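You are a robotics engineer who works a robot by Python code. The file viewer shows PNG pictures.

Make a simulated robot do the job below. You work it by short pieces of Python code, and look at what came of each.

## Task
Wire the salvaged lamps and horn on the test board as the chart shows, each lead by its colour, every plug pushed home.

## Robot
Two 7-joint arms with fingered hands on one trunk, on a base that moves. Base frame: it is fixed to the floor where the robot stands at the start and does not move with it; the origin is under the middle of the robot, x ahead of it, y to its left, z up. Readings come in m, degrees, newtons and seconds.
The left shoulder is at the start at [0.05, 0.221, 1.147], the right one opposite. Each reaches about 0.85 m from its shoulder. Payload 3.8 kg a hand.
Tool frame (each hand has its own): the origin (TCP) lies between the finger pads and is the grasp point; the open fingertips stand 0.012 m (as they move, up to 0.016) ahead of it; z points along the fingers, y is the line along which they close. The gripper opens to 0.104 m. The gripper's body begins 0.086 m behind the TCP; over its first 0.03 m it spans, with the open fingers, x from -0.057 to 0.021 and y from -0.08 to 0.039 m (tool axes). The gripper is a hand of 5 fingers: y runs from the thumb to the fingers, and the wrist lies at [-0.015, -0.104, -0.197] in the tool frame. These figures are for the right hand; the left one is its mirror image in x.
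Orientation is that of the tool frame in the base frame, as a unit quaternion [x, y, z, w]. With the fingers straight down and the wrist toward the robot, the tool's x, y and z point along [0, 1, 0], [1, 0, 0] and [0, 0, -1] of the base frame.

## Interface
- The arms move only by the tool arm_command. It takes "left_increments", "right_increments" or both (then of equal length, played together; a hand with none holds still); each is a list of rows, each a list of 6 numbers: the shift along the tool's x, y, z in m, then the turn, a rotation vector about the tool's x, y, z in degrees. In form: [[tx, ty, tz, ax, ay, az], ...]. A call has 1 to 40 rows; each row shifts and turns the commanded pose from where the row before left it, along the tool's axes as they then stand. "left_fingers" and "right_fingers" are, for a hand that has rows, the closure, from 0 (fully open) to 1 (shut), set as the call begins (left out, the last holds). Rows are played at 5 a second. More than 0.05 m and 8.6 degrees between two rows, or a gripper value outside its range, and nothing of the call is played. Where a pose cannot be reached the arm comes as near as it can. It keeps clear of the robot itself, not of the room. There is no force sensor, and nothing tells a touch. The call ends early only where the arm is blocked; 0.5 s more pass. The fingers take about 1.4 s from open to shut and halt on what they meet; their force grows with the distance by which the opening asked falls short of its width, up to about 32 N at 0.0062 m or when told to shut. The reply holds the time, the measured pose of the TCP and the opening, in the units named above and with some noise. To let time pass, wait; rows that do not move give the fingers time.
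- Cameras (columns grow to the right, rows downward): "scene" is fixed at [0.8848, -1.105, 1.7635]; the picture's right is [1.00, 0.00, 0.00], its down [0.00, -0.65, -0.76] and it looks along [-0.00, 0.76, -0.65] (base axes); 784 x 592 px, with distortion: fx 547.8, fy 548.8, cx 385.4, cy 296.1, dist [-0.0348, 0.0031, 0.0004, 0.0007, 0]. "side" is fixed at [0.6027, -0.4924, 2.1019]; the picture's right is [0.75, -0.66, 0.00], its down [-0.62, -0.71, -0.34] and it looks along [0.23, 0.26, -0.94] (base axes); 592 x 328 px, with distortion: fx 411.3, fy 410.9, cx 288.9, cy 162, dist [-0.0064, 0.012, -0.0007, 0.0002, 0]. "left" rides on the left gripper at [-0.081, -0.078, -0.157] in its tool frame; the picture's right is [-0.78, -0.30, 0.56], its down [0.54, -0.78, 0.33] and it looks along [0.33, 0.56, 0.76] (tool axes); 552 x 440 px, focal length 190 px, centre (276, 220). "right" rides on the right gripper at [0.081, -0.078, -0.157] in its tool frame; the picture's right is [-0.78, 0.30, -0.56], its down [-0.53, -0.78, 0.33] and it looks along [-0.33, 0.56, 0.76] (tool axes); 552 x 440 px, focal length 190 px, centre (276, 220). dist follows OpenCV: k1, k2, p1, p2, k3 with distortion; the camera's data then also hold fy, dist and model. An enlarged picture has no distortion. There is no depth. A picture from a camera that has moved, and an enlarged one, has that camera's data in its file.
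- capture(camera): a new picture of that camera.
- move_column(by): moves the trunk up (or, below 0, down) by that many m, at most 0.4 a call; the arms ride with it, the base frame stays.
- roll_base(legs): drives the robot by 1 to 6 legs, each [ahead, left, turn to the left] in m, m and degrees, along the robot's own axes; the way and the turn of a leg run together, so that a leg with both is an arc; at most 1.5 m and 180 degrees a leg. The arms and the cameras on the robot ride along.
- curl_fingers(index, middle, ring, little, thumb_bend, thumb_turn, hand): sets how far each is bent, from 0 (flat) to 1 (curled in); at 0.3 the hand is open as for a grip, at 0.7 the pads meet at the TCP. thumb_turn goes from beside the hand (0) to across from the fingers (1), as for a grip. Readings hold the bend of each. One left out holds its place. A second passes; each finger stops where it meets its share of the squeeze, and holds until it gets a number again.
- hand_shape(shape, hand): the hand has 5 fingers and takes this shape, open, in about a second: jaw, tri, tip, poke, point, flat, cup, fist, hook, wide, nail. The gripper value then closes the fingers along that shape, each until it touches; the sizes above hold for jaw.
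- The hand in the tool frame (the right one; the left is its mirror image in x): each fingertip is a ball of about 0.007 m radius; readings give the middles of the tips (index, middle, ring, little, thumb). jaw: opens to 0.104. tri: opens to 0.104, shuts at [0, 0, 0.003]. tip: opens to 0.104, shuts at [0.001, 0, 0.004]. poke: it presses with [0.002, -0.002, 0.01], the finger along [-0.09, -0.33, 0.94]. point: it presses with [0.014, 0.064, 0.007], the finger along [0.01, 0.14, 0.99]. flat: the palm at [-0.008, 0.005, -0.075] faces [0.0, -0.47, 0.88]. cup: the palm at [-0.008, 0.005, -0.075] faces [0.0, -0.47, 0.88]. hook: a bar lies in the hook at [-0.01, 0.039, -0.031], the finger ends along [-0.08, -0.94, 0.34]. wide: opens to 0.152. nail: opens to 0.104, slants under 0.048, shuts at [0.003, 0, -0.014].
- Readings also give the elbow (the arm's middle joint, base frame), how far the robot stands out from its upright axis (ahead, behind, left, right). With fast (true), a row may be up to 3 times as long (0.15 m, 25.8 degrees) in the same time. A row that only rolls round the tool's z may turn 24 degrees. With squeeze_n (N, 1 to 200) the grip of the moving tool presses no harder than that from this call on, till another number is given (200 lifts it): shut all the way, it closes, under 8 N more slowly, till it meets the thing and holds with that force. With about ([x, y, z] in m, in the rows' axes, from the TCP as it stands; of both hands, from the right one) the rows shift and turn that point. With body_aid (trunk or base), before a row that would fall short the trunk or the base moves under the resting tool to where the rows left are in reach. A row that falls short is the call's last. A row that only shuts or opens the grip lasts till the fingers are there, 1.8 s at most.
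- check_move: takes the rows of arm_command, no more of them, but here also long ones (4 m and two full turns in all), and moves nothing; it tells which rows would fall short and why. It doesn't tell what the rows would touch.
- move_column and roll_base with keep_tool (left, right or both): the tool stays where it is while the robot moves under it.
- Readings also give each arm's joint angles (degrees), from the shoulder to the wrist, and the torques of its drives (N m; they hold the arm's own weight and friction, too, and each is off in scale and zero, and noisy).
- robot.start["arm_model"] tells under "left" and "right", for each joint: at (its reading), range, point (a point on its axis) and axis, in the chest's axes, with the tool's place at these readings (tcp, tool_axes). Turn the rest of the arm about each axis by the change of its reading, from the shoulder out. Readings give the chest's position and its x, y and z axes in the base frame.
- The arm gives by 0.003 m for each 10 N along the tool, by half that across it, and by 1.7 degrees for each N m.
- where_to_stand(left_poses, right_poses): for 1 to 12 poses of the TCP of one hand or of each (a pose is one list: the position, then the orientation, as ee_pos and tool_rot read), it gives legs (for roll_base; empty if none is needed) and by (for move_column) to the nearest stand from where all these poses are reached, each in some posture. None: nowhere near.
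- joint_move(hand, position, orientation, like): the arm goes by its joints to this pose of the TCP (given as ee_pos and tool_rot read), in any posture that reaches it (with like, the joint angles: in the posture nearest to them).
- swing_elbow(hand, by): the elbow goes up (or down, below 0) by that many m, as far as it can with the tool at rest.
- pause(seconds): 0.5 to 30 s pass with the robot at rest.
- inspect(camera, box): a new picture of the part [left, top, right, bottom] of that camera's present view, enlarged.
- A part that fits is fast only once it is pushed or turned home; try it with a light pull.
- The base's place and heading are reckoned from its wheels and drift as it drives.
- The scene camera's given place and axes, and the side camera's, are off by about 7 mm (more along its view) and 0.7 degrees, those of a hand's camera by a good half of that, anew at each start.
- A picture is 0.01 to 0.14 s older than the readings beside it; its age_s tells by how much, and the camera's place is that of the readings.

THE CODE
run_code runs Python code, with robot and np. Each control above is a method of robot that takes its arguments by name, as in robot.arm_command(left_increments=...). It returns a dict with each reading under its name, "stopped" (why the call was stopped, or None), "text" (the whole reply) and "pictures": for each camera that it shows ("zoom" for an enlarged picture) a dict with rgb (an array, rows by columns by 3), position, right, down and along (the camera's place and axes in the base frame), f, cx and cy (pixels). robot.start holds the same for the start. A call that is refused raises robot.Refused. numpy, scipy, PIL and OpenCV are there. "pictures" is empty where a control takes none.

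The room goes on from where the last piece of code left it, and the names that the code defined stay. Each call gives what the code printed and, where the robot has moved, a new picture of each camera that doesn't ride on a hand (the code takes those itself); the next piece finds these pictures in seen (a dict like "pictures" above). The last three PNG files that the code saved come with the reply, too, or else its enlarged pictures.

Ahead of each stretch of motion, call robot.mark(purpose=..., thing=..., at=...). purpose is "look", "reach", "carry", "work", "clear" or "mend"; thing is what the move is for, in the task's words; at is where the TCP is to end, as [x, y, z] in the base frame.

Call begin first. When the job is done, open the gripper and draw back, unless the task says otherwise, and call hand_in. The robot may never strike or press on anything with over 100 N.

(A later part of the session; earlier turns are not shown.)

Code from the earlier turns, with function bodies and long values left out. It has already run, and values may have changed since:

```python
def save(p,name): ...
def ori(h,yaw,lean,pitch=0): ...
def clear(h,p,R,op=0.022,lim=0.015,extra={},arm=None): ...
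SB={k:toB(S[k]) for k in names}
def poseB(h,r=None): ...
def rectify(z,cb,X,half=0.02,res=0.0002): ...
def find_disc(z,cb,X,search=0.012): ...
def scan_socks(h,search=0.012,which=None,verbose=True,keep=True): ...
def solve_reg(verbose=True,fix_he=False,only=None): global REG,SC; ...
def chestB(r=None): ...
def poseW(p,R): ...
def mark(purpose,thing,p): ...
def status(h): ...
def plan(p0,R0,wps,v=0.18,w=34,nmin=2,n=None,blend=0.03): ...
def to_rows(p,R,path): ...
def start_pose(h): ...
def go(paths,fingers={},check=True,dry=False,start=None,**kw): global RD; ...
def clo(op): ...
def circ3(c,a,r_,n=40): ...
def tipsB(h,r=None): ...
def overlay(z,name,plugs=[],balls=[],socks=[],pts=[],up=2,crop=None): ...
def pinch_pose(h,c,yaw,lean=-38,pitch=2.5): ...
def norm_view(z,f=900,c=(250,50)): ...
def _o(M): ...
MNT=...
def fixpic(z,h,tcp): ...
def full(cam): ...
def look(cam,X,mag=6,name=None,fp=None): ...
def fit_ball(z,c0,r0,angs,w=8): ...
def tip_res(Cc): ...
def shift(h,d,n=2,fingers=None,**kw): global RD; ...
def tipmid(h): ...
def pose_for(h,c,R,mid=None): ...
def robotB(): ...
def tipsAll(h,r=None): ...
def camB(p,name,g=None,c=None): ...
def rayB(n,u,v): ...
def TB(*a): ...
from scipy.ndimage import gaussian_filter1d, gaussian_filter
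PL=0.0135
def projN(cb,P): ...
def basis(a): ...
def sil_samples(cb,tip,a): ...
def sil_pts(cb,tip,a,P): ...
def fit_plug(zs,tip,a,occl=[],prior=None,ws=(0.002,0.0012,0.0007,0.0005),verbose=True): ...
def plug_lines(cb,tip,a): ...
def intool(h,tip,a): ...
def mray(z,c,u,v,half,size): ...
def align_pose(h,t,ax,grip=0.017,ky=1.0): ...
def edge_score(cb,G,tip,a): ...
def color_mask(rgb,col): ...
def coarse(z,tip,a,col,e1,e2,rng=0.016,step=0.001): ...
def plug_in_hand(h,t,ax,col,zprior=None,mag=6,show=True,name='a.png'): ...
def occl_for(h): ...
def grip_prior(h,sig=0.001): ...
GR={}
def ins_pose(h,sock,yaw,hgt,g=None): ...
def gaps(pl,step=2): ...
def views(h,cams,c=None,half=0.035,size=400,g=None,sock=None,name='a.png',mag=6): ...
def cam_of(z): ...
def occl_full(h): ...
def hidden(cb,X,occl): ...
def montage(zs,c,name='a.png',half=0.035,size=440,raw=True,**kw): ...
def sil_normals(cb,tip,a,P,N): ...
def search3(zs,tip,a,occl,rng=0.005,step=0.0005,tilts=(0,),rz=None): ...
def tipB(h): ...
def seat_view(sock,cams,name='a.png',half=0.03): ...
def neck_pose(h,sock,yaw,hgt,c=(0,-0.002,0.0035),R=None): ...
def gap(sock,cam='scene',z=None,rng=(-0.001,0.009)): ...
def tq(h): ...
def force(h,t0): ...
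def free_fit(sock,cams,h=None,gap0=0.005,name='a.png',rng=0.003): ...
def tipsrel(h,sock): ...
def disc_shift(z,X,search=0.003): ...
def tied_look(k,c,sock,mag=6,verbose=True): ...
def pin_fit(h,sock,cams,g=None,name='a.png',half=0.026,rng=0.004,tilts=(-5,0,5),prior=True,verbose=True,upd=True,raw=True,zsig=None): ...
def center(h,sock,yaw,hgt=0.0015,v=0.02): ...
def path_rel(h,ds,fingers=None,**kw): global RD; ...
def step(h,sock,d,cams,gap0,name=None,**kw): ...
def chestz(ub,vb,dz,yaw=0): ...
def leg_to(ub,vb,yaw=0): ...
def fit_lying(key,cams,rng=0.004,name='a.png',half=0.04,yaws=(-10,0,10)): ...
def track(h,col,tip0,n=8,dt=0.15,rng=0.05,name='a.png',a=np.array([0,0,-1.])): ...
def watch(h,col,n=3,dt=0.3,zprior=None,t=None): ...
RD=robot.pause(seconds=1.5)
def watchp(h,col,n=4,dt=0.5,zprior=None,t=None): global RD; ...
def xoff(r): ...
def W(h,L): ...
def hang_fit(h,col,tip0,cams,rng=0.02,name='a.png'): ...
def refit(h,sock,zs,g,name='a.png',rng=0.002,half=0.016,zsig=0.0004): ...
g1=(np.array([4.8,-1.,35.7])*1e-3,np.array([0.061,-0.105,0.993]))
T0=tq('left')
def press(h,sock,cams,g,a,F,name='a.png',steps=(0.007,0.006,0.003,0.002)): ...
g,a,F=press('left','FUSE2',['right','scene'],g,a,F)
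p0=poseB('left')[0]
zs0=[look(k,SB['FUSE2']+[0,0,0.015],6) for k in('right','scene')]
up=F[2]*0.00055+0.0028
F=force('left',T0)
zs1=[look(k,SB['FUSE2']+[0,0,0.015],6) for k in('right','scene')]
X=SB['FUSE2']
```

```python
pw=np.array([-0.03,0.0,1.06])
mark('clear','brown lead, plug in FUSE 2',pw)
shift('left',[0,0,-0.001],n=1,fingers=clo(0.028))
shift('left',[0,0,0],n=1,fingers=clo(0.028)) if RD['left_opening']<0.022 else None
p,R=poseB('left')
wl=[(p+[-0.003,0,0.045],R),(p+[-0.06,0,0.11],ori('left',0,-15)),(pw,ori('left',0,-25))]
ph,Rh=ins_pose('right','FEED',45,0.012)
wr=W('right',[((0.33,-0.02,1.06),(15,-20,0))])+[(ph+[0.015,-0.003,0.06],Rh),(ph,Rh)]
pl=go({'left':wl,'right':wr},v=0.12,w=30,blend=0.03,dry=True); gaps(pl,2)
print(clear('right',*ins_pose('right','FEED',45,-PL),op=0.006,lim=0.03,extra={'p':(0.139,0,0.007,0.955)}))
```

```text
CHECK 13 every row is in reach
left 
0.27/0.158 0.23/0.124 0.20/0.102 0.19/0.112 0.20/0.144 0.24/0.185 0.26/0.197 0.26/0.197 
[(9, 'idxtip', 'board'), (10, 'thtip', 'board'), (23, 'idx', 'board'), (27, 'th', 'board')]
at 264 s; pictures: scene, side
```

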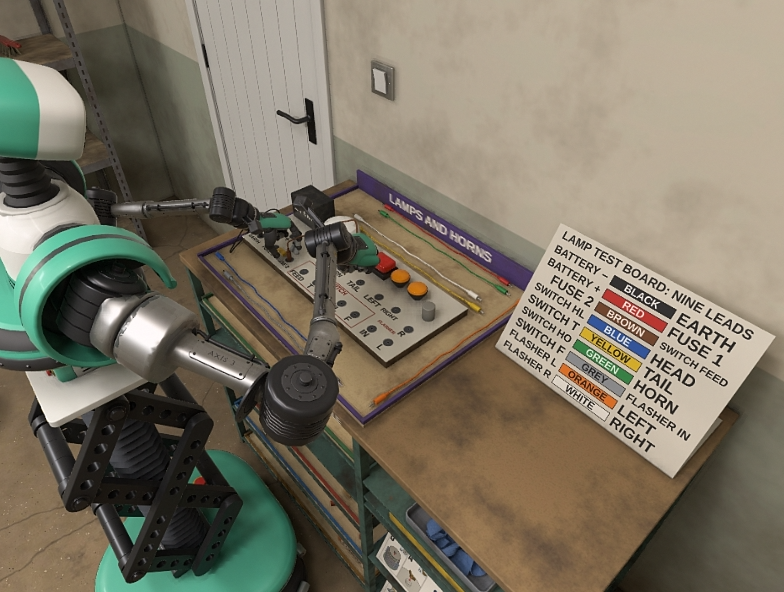

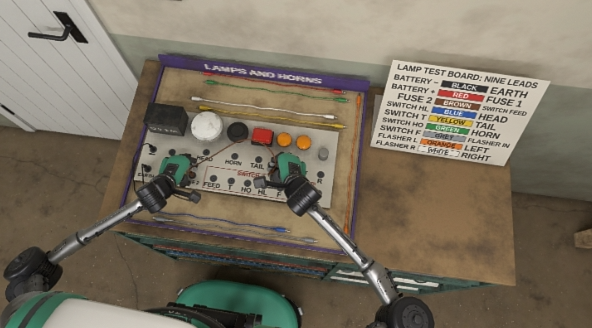

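```python
mark('carry','brown lead, plug to FEED',ph)
ok=go({'left':wl,'right':wr},v=0.11,w=28,blend=0.03)
status('left');status('right'); print(RD['right_fingertips'])
tip,a,zs=pin_fit('right','FEED',['right','left','scene'],rng=0.005,tilts=(-8,-4,0,4,8))
z=full('left'); save(z,'b.png')
g,a_=free_fit('FUSE2',['left','right'],None,gap0=0.0005,name='c.png')
```

```text
left p [-0.0294 -0.0021  1.0584] q [15.3, 68.8, -10.5, 110.5, 76.3, -57.5, 31.0] elb [-0.229 -0.417  1.179] op 0.0297 tips [-0.0088, 0.021, 0.0047] [0.0004, -0.0219, 0.0033] stop None
right p [ 0.2063 -0.0015  0.9607] q [61.6, 25.7, -73.2, 91.0, 60.1, -54.8, 19.3] elb [ 0.584 -0.228  1.15 ] op 0.0016 tips [0.0093, 0.0096, 0.0041] [0.0006, -0.0077, 0.0034] stop None
[[0.0093, 0.0096, 0.0041], [-0.0088, 0.004, 0.0022], [-0.0252, -0.0046, -0.0647], [-0.0382, -0.0051, -0.0702], [0.0006, -0.0077, 0.0034]]
right [-0.8  0.6] 62; left [-1.5  0.1] 82; fit n [16, 19, 15] inl 0.95
right tip [-1.9  0.8 32.7] axis [-0.124 -0.101  0.987] tilt 9.2 at tips xy [1.7 3.8] grip from front 16.1 | board tip [ 0.2034 -0.003   0.9281] axis [ 0.047 -0.089 -0.995]
  pin - socket (mm) [-0.59 -2.88 13.44] lean (u,v) [-2.7  5.1]
left shift [-1.4854  0.1446  0.    ] 74
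right shift [-0.6115  0.5427  0.    ] 72
fit n [31, 32] inl 1.00
FUSE2 gap -0.1 mm lean (u,v) deg [0.1 0.3]
at 268 s; pictures: scene, side, a.png, b.png, c.png
```

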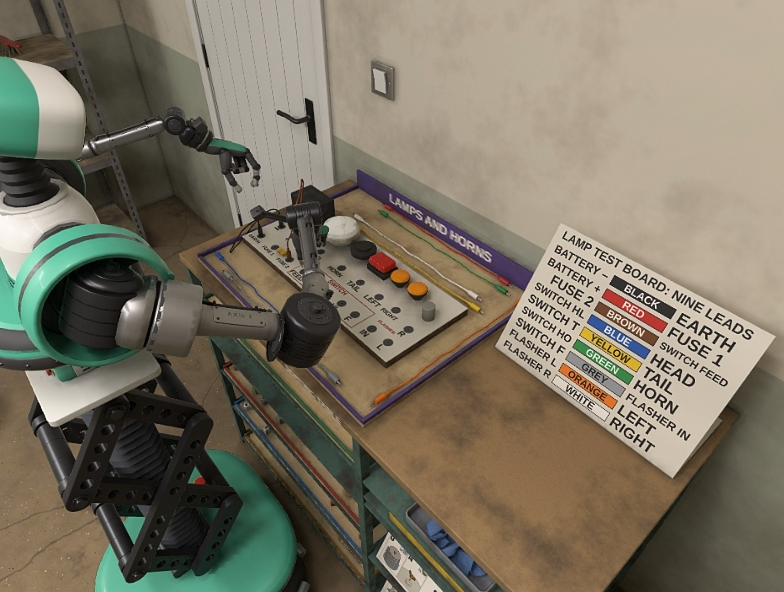

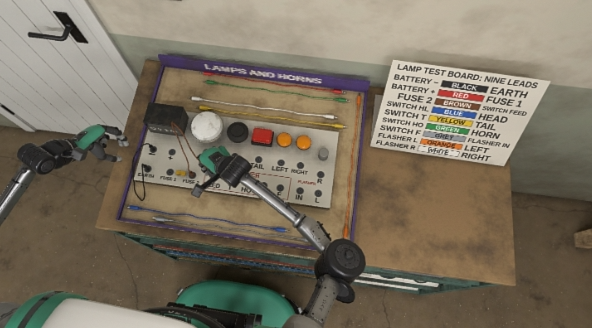

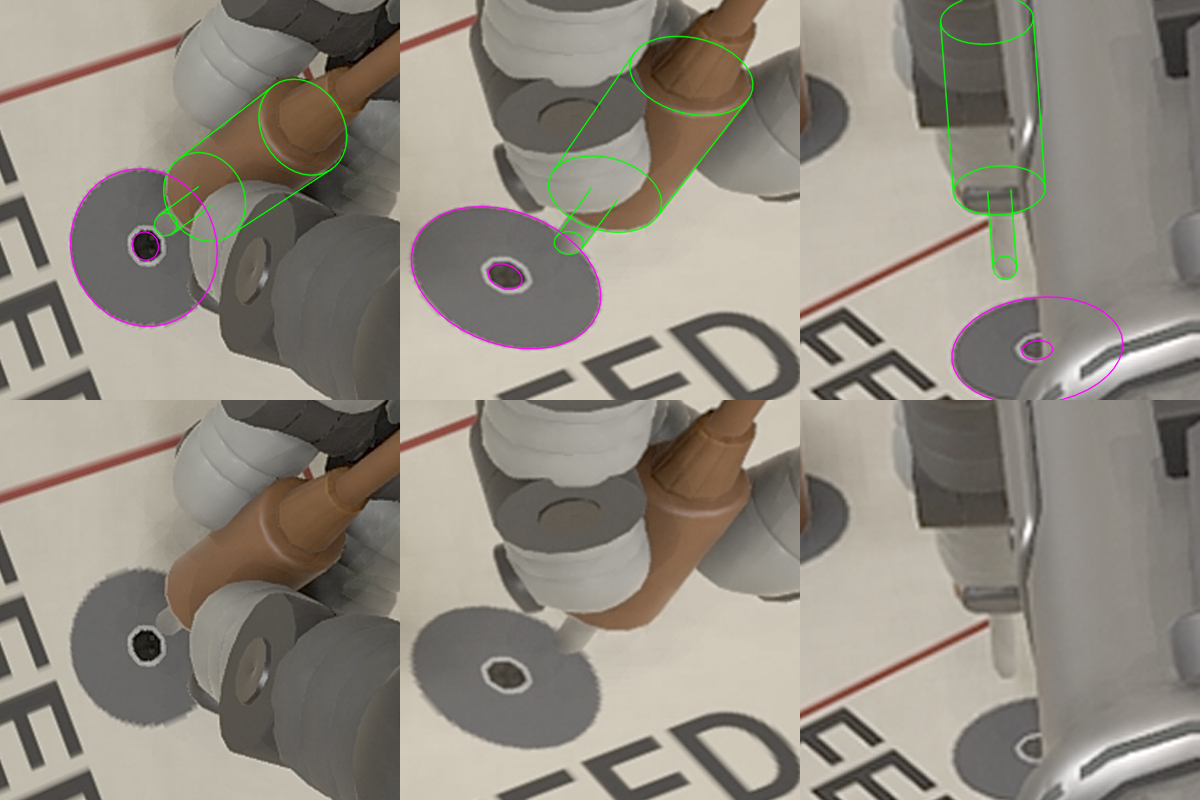

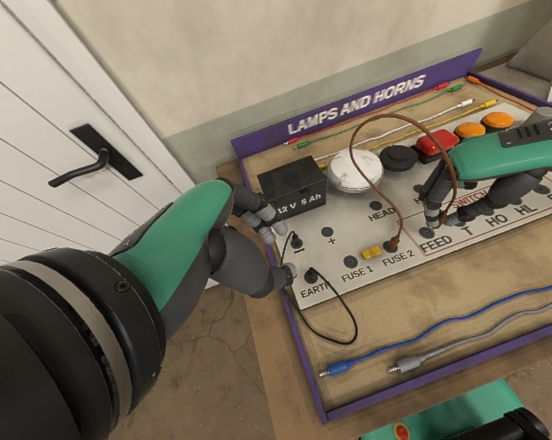

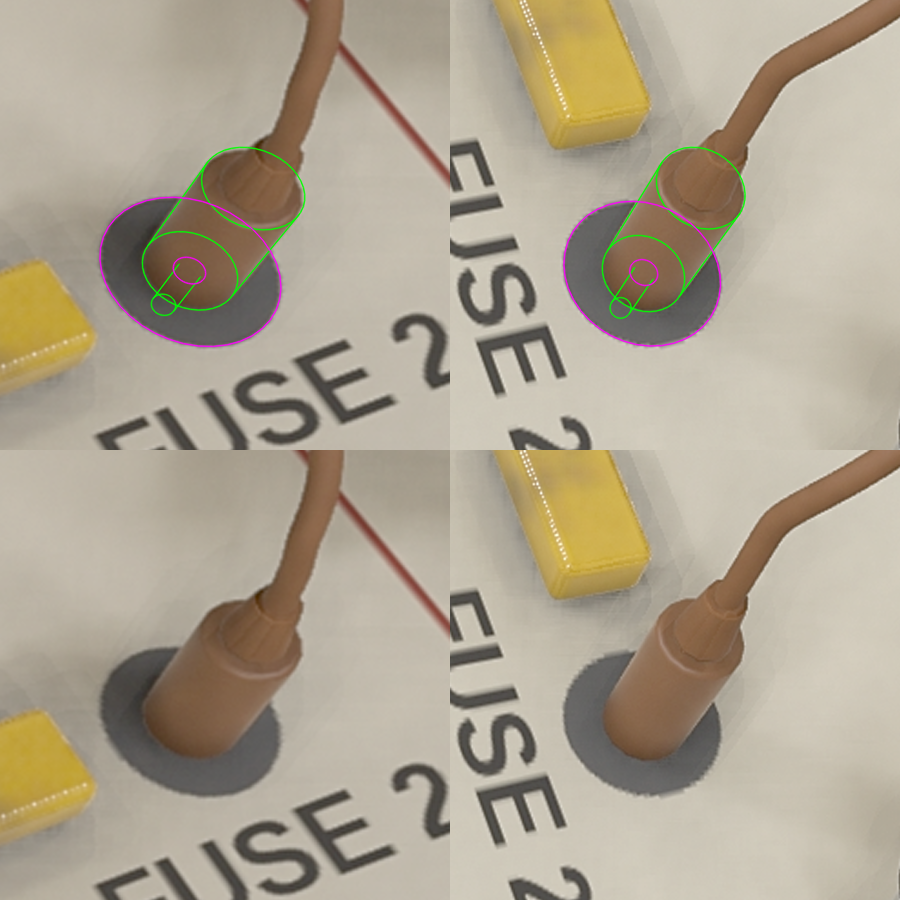

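```python
def aim(h,sock,yaw,cams,hgt=0.002):
    g1=GR[h]; center(h,sock,yaw,hgt)
    p,R=poseB(h); tip,a=tipB(h); cz=(tip-a*0.014)*0.7+SB[sock]*0.3
    zs=[tied_look(k,cz,sock,6 if k!=h else 5,True) for k in cams]
    tip,a=refit(h,sock,zs,g1); return tip-SB[sock]
e=aim('right','FEED',45,['right','left','scene'])
```

```text
by readings [-0.15  2.27  1.8 ]
right [ 0.1 -1. ] 58; left [-1.5  0. ] 71; fit n [18, 18, 1] inl 0.96
  pin - socket (mm) [0.56 0.79 1.41] lean (u,v) [-0.1  0.1] in tool [-1.4 -0.8 33. ]
at 269 s; pictures: scene, side, a.png
```

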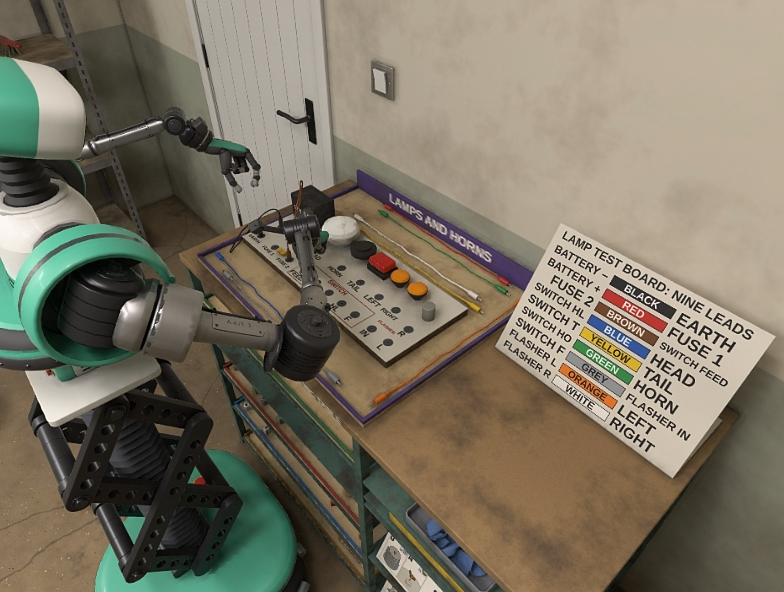

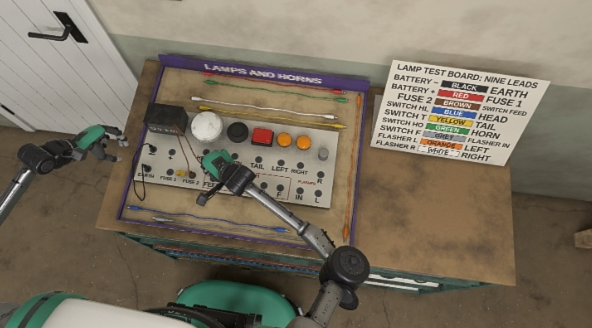

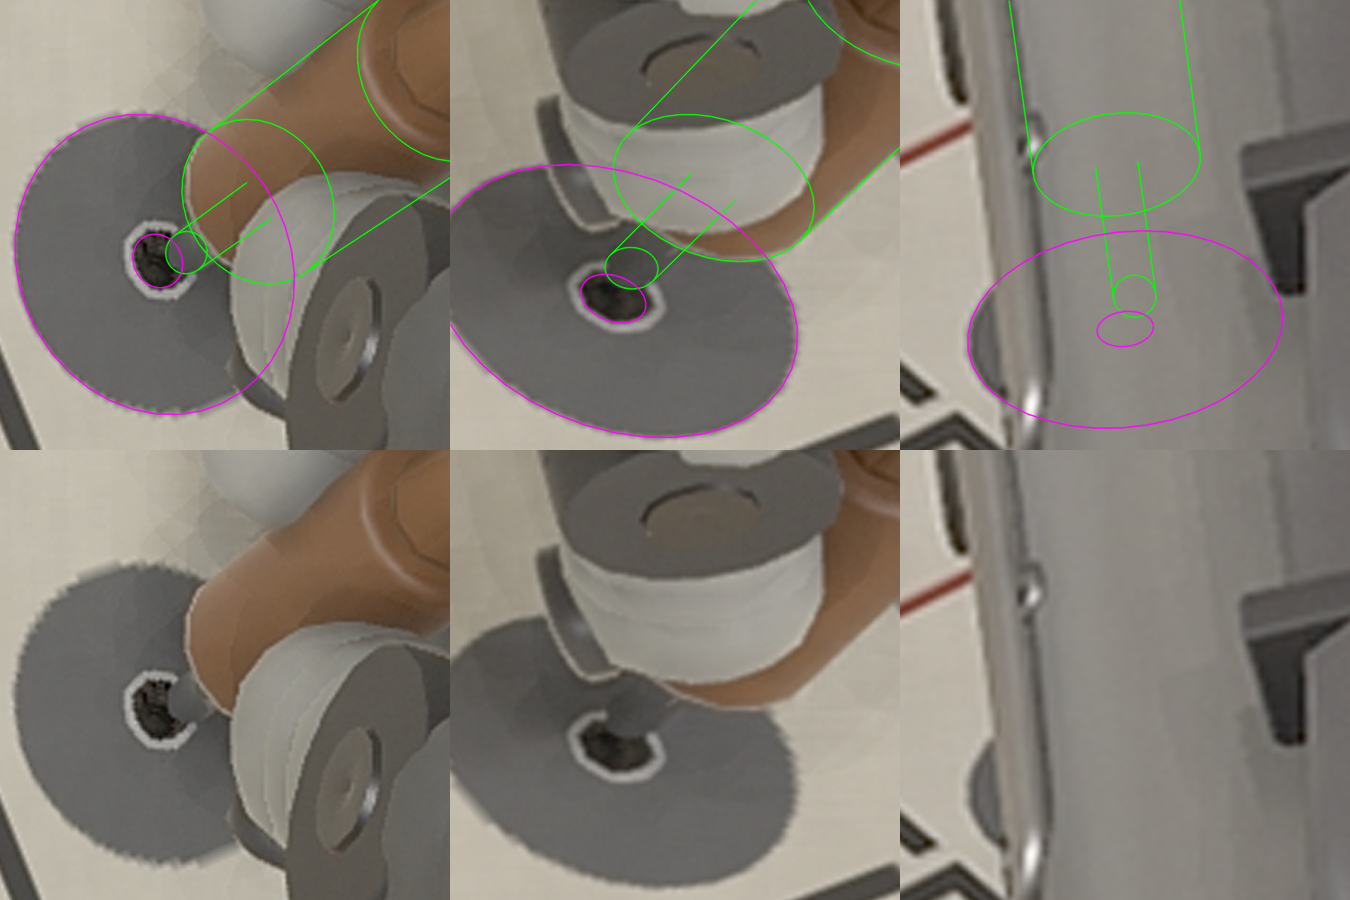

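```python
def enter(h,sock,yaw,e,cams,thing,name='a.png'):
    global T0
    mark('work',thing,ins_pose(h,sock,yaw,-PL)[0]); T0=tq(h); d=0.0066+e[2]
    path_rel(h,[[-e[0],-e[1],-0.0002],[0,0,-d*0.25],[0,0,-d*0.375],[0,0,-d*0.375]])
    F=force(h,T0); print('F',F.round(1),tipsrel(h,sock))
    g,a=free_fit(sock,cams,h,gap0=0.009,name=name); return g,a,F
g,a,F=enter('right','FEED',45,e,['left','right'],'brown lead, plug into FEED',name='b.png')
if g<0.0105 and np.degrees(np.linalg.norm(a[:2]))<6: g,a,F=press('right','FEED',['left','right'],g,a,F)
```

```text
F [-0.9  0.7  2.2] [[-12.4, 0.6, 23.9], [6.5, 8.6, 23.4], [8.2, -4.4, 23.7]]
left shift [-1.288   1.0071  0.    ] 64
right shift [0.3962 0.2345 0.    ] 52
fit n [10, 11] inl 0.93
FEED gap 9.3 mm lean (u,v) deg [0.1 1.1]
cmd [-0.3  0.  -7. ] moved [ 2.2 -1.1 -4.4] F [1.5 0.7 7.2] [[-10.5, -1.2, 20.2], [11.3, 5.4, 19.7], [9.5, -5.7, 18.9]]
left shift [-0.8534 -0.5911  0.    ] 59
right shift [-1.5724  0.612   0.    ] 49
fit n [12, 12] inl 1.00
FEED gap 6.3 mm lean (u,v) deg [-4.1  1.2]
cmd [ 1.  0. -6.] moved [-0.1 -0.2 -2. ] F [ 0.4  1.6 10.3] [[-10.6, -1.3, 18.2], [10.9, 5.1, 17.8], [9.1, -3.5, 18.5]]
left shift [-0.7561 -0.6796  0.    ] 55
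fit n [9, 2] inl 1.00
FEED gap -9.8 mm lean (u,v) deg [-8.2 -0.4]
at 273 s; pictures: scene, side, b.png, a.png
```

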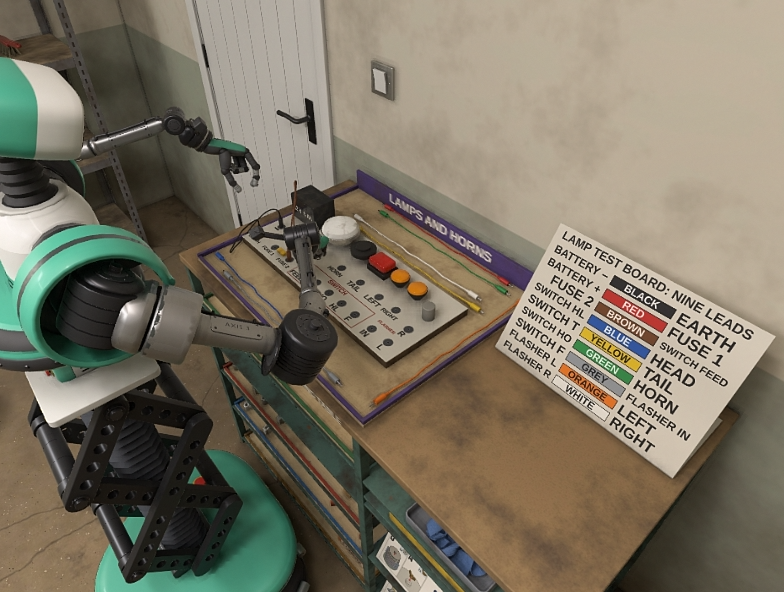

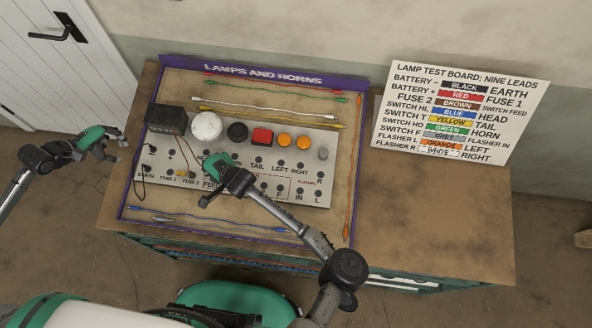

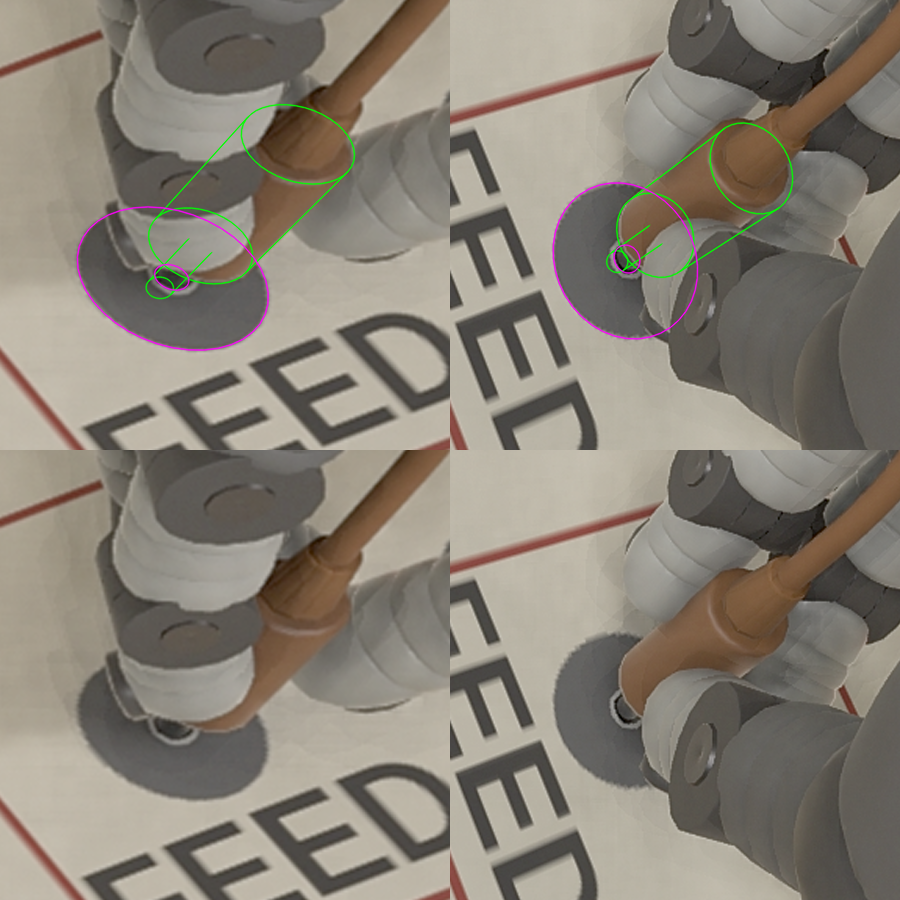

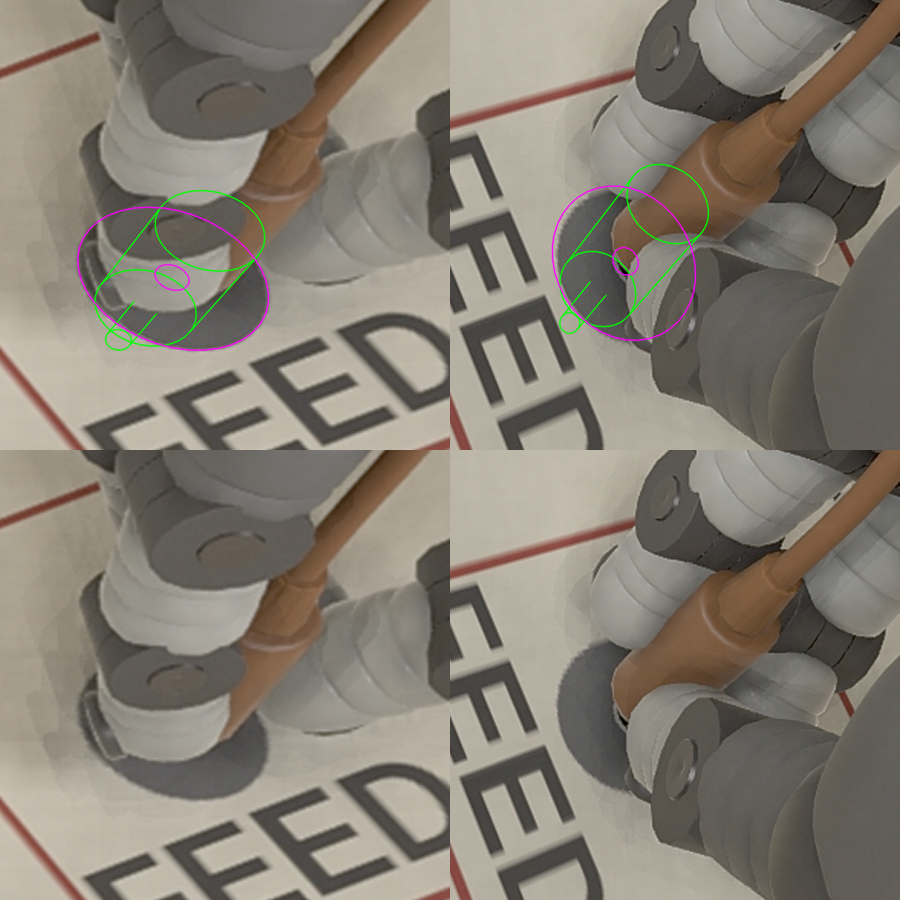

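```python
def free_fit(sock,cams,h=None,gap0=0.005,name='a.png',rng=0.003,gaps_=None,col=None):
    X=SB[sock]; zs=[]
    for k in cams:
        z=look(k,X+[0,0,0.015],6 if k in('scene','side') else 5)
        if k in MNT:
            f=find_disc(z,cam_of(z),X,0.004)
            if f is not None and f[2]>=30 and abs(f[3]-0.0112)<0.0004: z['shift']=X-f[0]; print(k,'shift',(z['shift'][:2]*1e3).round(1),f[2],end='; ')
        zs.append(z)
    OC=[np.r_[o[:3],o[3]-0.001] for o in occl_full(h)] if h else []
    OC.append(np.r_[X-[0,0,0.006],0.006])
    best=None; piv=X-[0,0,0.004]
    pre=[]
    for z in zs:
        cb=cam_of(z); sc=cb['f']/((X-cb['position'])@cb['along']); s=max(0.8,0.00025*sc); im=np.sqrt(z['rgb'].astype(np.float32)*255)
        gx=gaussian_filter(im,(s,s,0),order=(0,1,0))*s; gy=gaussian_filter(im,(s,s,0),order=(1,0,0))*s
        pre.append((cb,(gx*gx).sum(2),(gx*gy).sum(2),(gy*gy).sum(2)))
    G=np.arange(-0.0005,0.0125,0.0005) if gaps_ is None else gaps_
    for t1 in np.radians(np.arange(-9,9.1,1.5)):
      for t2 in np.radians(np.arange(-9,9.1,1.5)):
        a=np.array([t1,t2,-1.]); a/=np.linalg.norm(a); tp=piv+a*((PL-0.004-gap0)); tot=np.zeros(len(G))
        for cb,A,B,Cc in pre:
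            P,N=sil_samples(cb,tp,a); k0=np.abs(P[:,1])>0.0016; P,N=P[k0],N[k0]; Xs,nn=sil_normals(cb,tp,a,P,N); k=~hidden(cb,Xs,OC[:-1]) if h else np.ones(len(Xs),bool)
            if k.sum()<3: continue
            Q=Xs[k][None]-a*(G-gap0)[:,None,None]; uv=(projN(cb,Q.reshape(-1,3))-0.5).reshape(len(G),-1,2); nn=nn[k]
            U=np.clip(np.round(uv[...,0]).astype(int),0,A.shape[1]-1); V=np.clip(np.round(uv[...,1]).astype(int),0,A.shape[0]-1)
            a_,b_,c_=A[V,U],B[V,U],Cc[V,U]; en=a_*nn[:,0]**2+2*b_*nn[:,0]*nn[:,1]+c_*nn[:,1]**2; et=a_+c_-en
            v=np.sqrt(np.maximum(en-2*et,0)); tot+=(v/(v+4)).sum(1)
        tot-=((G-gap0)/0.005)**2*0.7
        j=np.argmax(tot)
        if best is None or tot[j]>best[0]: best=(tot[j],tp-a*(G[j]-gap0),a,G[j])
    tip,a=best[1:3]; z0=tip[2]; a0=a
    def pr(t,a): q=t-a*(t[2]-(X[2]-0.004))/a[2]; return np.r_[(q-X)[:2]/0.0003,(t[2]-z0)/0.0005,(a-a0)[:2]/0.015]
    tip,a=fit_plug(zs,tip,a,occl=OC,prior=pr,ws=(0.0006,0.0005)); g=(tip-a*PL)[2]-X[2]
    print(sock,'gap %.1f mm'%(g*1e3),'(search %.1f)'%(best[3]*1e3),'lean (u,v) deg',np.degrees(-a[:2]).round(1))
    if name: montage(zs,X+[0,0,0.015],name=name,half=0.03,size=min(450,1400//len(zs)),plugs=[(tip,a)],socks=[X])
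    return g,a
g,a=free_fit('FEED',['left','right'],'right',gap0=0.005); print(force('right',T0),RD['right_fingertips'])
```

```text
left shift [-0.8 -0.7] 55; right shift [-0.7 -0.4] 44; fit n [10, 7] inl 0.96
FEED gap 6.3 mm (search 6.5) lean (u,v) deg [-4.2  1.8]
[ 0.421   1.6133 10.2651] [[0.0105, 0.0106, 0.0043], [-0.009, -0.0001, 0.0011], [-0.0252, -0.0046, -0.0647], [-0.0382, -0.0051, -0.0702], [-0.0015, -0.0048, 0.0009]]
at 273 s; pictures: a.png
```

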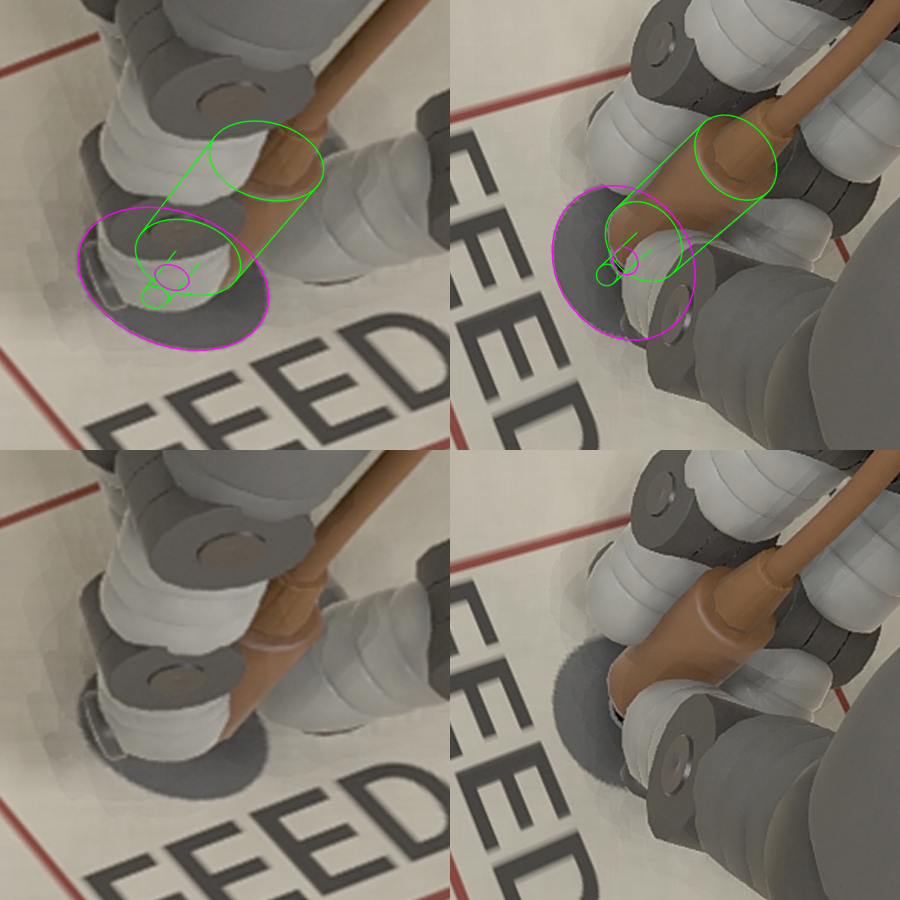

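```python
g,a,F=step('right','FEED',[0.0018,0.0004,-0.004],['left','right'],0.004,name='a.png'); print(RD['right_fingertips'])
```

```text
moved [ 0.8 -0.8 -5.3] F [-1.1 -0.8 10.3] [[-9.1, -1.7, 12.8], [11.7, 4.3, 12.5], [9.9, -4.3, 13.2]]
left shift [ 0.1 -0.2] 45; right shift [-0.5  0.8] 32; fit n [11, 4] inl 1.00
FEED gap 3.8 mm (search 3.5) lean (u,v) deg [-1.9  1.8]
[[0.0097, 0.0104, 0.0043], [-0.009, -0.0001, 0.0011], [-0.0252, -0.0046, -0.0647], [-0.0382, -0.0051, -0.0702], [-0.0015, -0.0048, 0.0009]]
at 274 s; pictures: scene, side, a.png
```

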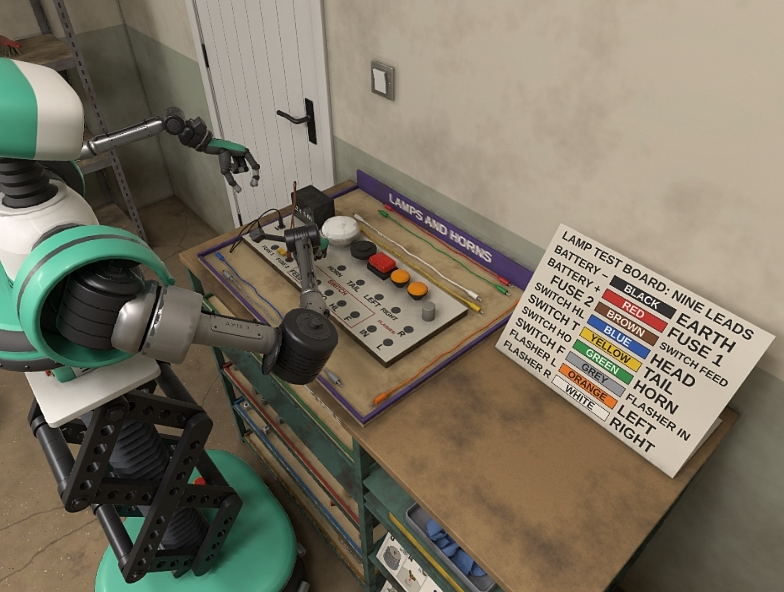

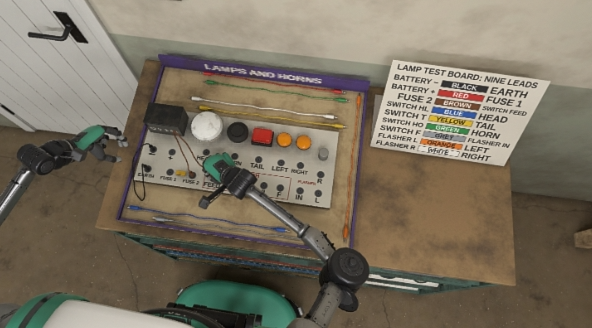

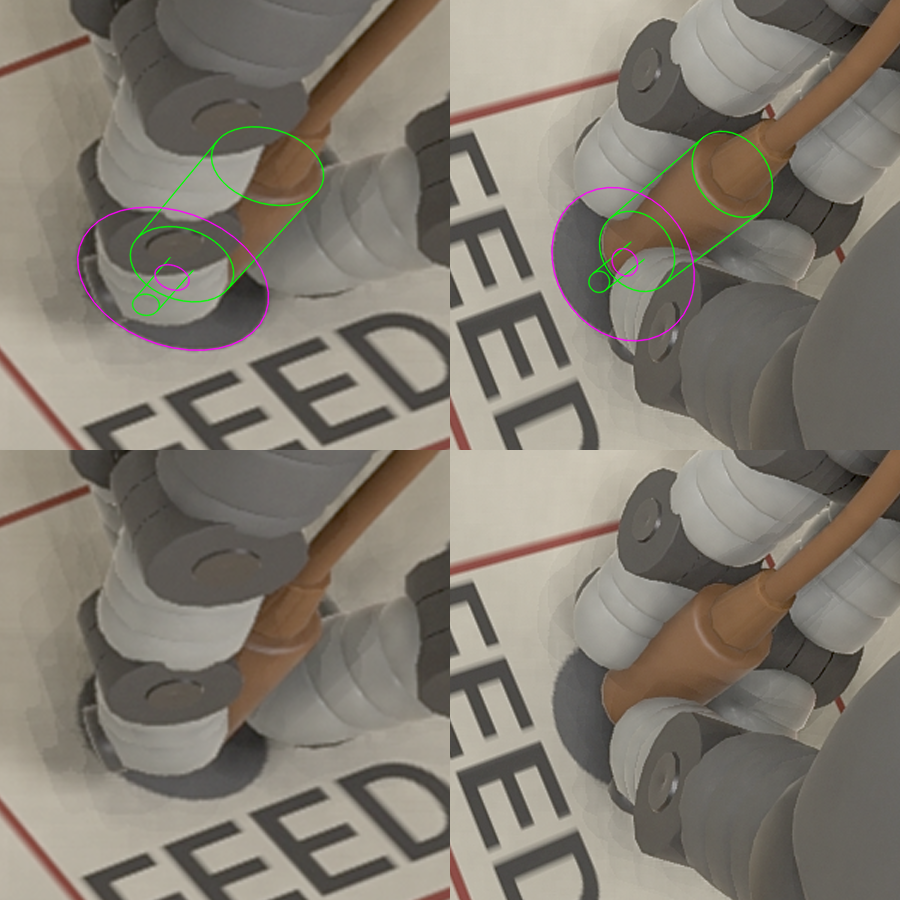

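```python
mark('mend','brown lead in FEED (not yet home)',poseB('right')[0]+[0,0,0.013])
shift('right',[0,0,0.007],n=2,fingers=clo(0.024))
print(force('right',T0).round(1),tipsrel('right','FEED'),RD['right_opening'])
g,a=free_fit('FEED',['left','right'],'right',gap0=0.005,name='b.png')
```

```text
[-0.7  0.2 -1. ] [[-14.2, 2.3, 12.8], [7.2, 11.2, 12.7], [13.8, -6.7, 11.9]] 0.0082
left shift [-1.7 -0.5] 41; right shift [0.2 0. ] 56; fit n [25, 37] inl 0.92
FEED gap 3.6 mm (search 3.5) lean (u,v) deg [-1.3  0.7]
at 275 s; pictures: scene, side, b.png
```

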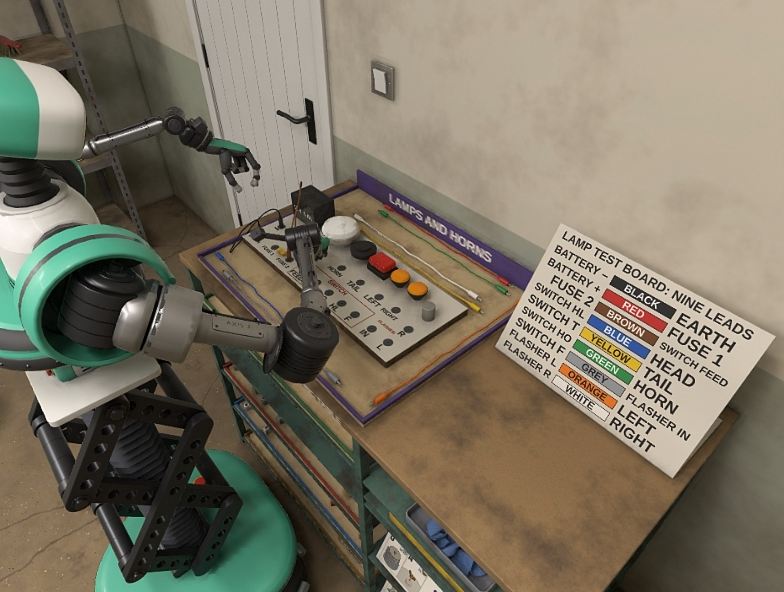

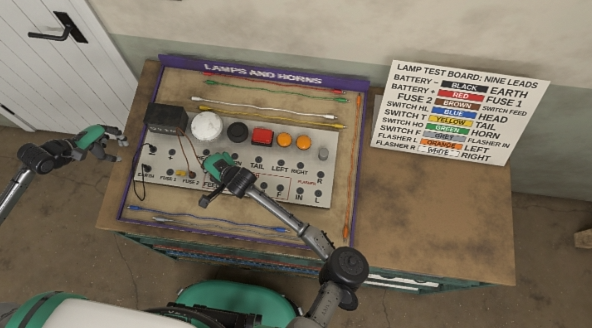

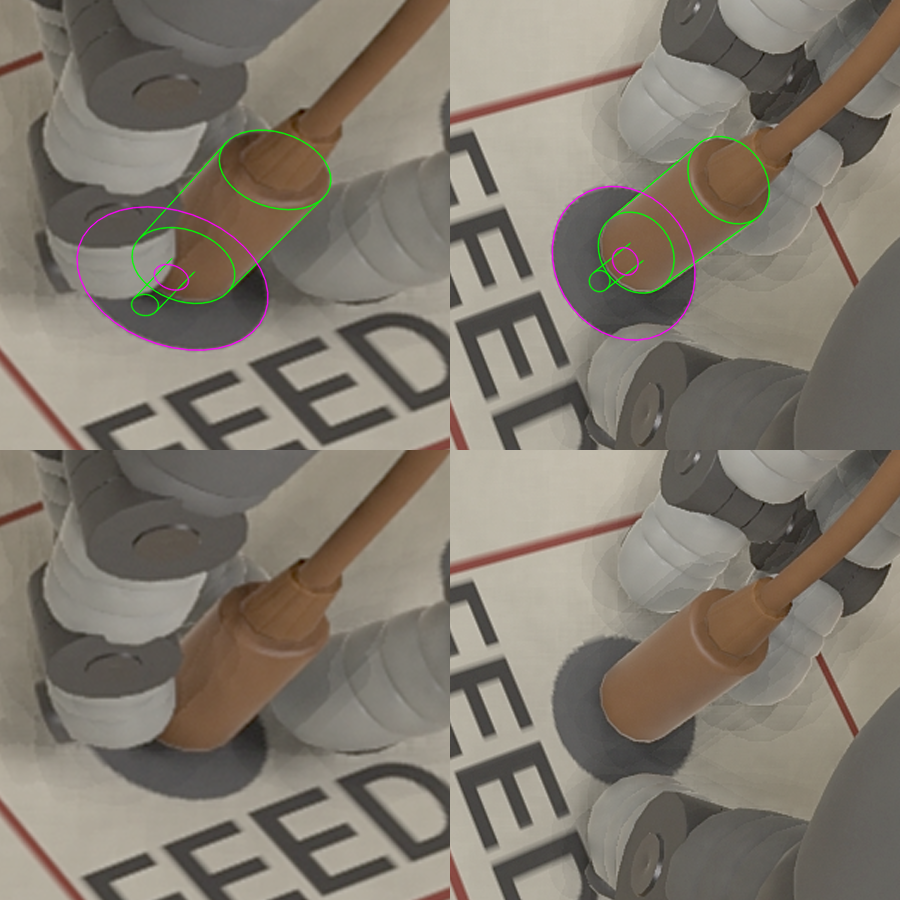

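```python
def regrip(h,sock,g,a,lift=0.021):
    p,R=poseB(h); X=SB[sock]; hz=g+lift; c=X+np.r_[-a[:2]*(hz+0.004),hz]
    pt=c-R@np.array([0,-0.0005,0.0035])
    go({h:[(pt,R)]},v=0.03,check=False)
    p,R=poseB(h); ct=R.T@(c-p); print('plug in tool by readings',(ct*1e3).round(1))
    z=look(h,X+[0,0,0.015],5); f=find_disc(z,cam_of(z),X,0.004)
    if f is not None and f[2]>=30: ct=R.T@(c+f[0]-X-p); print('by camera',(ct*1e3).round(1),f[2])
    d=R@np.r_[ct[0],ct[1]+0.0005,0] if abs(ct[0])>0.0007 or abs(ct[1]+0.0005)>0.0015 else np.zeros(3)
    shift(h,d,n=1,fingers=1,squeeze_n=5)
    if RD[h+'_opening']>0.008: shift(h,[0,0,0],n=1,fingers=1)
    print(RD[h+'_fingertips'],tipsrel(h,sock))
regrip('right','FEED',g,a); T0=tq('right')
g,a=free_fit('FEED',['left','right'],'right',gap0=g,name='b.png')
```

```text
plug in tool by readings [0.2 0.4 4. ]
by camera [-0.2  0.3  3.9] 44
[[0.0095, 0.0072, 0.004], [-0.0093, 0.0095, 0.0034], [-0.0249, -0.0069, -0.0613], [-0.0362, -0.0072, -0.0658], [-0.0006, -0.011, 0.0028]] [[-11.7, -1.7, 26.3], [-0.2, 13.3, 24.7], [8.3, -7.3, 24.4]]
left shift [-1.7 -0.6] 65; right shift [-0.5 -0. ] 49; fit n [14, 13] inl 0.92
FEED gap 3.9 mm (search 4.0) lean (u,v) deg [-0.4  2.1]
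at 278 s; pictures: scene, side, b.png
```

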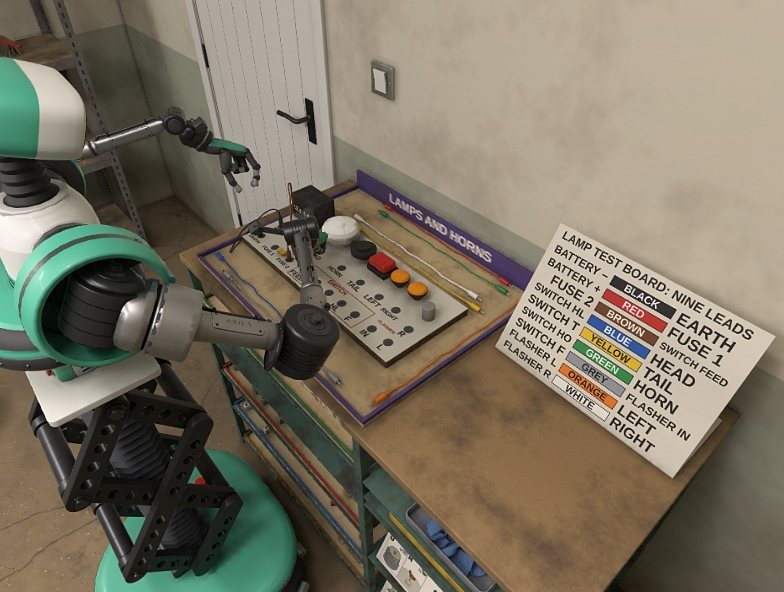

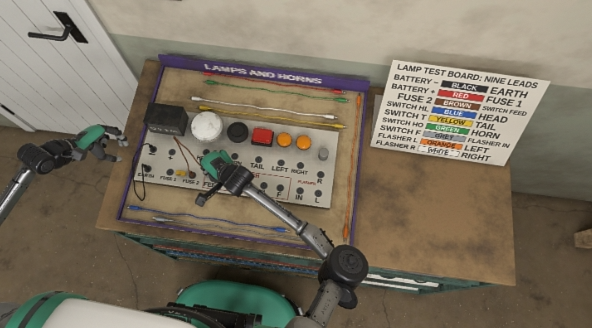

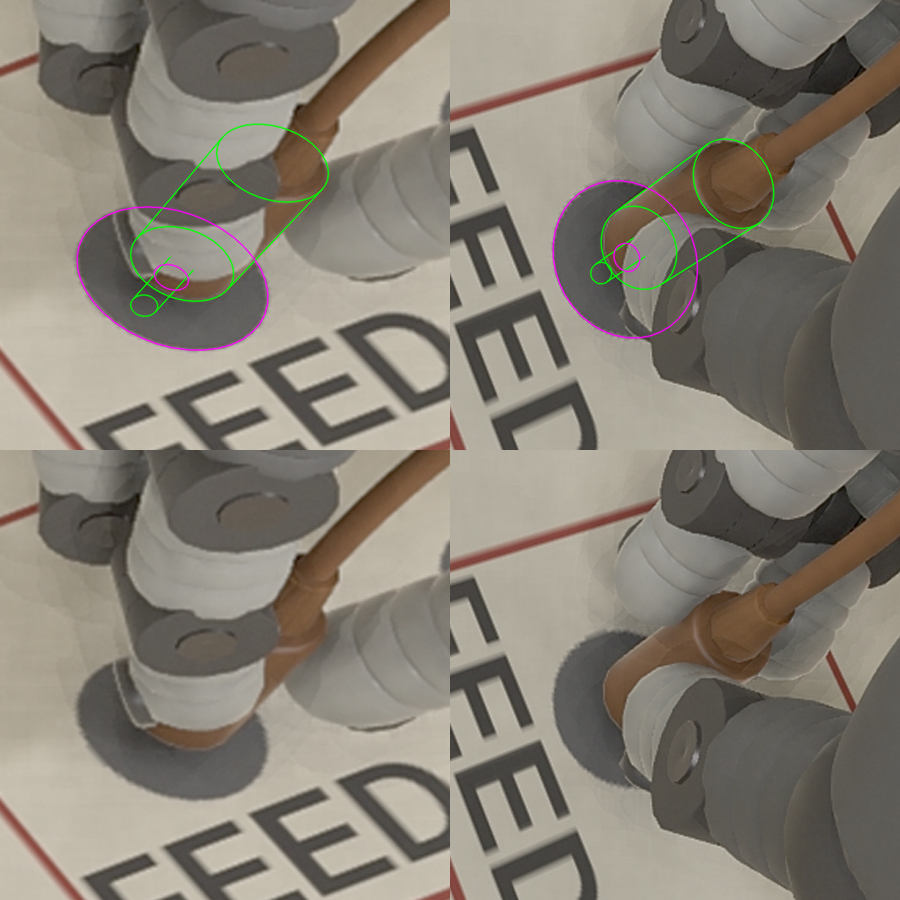

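```python
mark('work','brown lead, press the plug home in FEED',poseB('right')[0]-[0,0,0.005])
g,a,F=step('right','FEED',[-0.0003,-0.0005,-0.009],['left','right'],0.002,name=None,fingers=1,squeeze_n=10)
for i in range(2):
    if g<0.0005 and F[2]>12.5: break
    lat=np.clip(F[:2]*0.0003+a[:2]*0.008,-0.0015,0.0015)
    g,a,F=step('right','FEED',np.r_[lat,-min(0.004,g+0.0025)],['left','right'],0.0005,name='a.png')
print(RD['right_fingertips'])
```

```text
moved [ 0.7  0.5 -1.1] F [ 3.8 -2.6 12.2] [[-11.1, -1.2, 25.2], [1.9, 12.2, 24.0], [8.0, -6.6, 22.7]]
left shift [0.2 0.2] 64; right shift [-1.3 -0.7] 50; fit n [11, 13] inl 0.97
FEED gap 3.7 mm (search 4.5) lean (u,v) deg [-2.7  1.9]
moved [-0.6 -3.1 -4.7] F [ 2.3 -1.  12. ] [[-11.7, -4.3, 20.5], [1.2, 9.0, 19.3], [7.6, -10.8, 19.8]]
left shift [0.2 0.2] 63; right shift [-0.   1.9] 40; fit n [6, 13] inl 0.93
FEED gap -0.3 mm (search 0.0) lean (u,v) deg [0.7 3.1]
moved [ 0.6  0.8 -0.5] F [-1.7  2.8 11.7] [[-11.1, -3.5, 20.0], [1.0, 10.5, 19.0], [7.1, -8.5, 18.8]]
left shift [0.2 0.1] 62; right shift [-0.2  0.5] 37; fit n [6, 8] inl 0.83
FEED gap 0.7 mm (search 0.5) lean (u,v) deg [ 5.2 -7.6]
[[0.0095, 0.0072, 0.004], [-0.0089, 0.0084, 0.0029], [-0.0248, -0.0047, -0.0645], [-0.037, -0.0055, -0.0705], [0.0004, -0.0092, 0.0023]]
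at 281 s; pictures: scene, side, a.png
```

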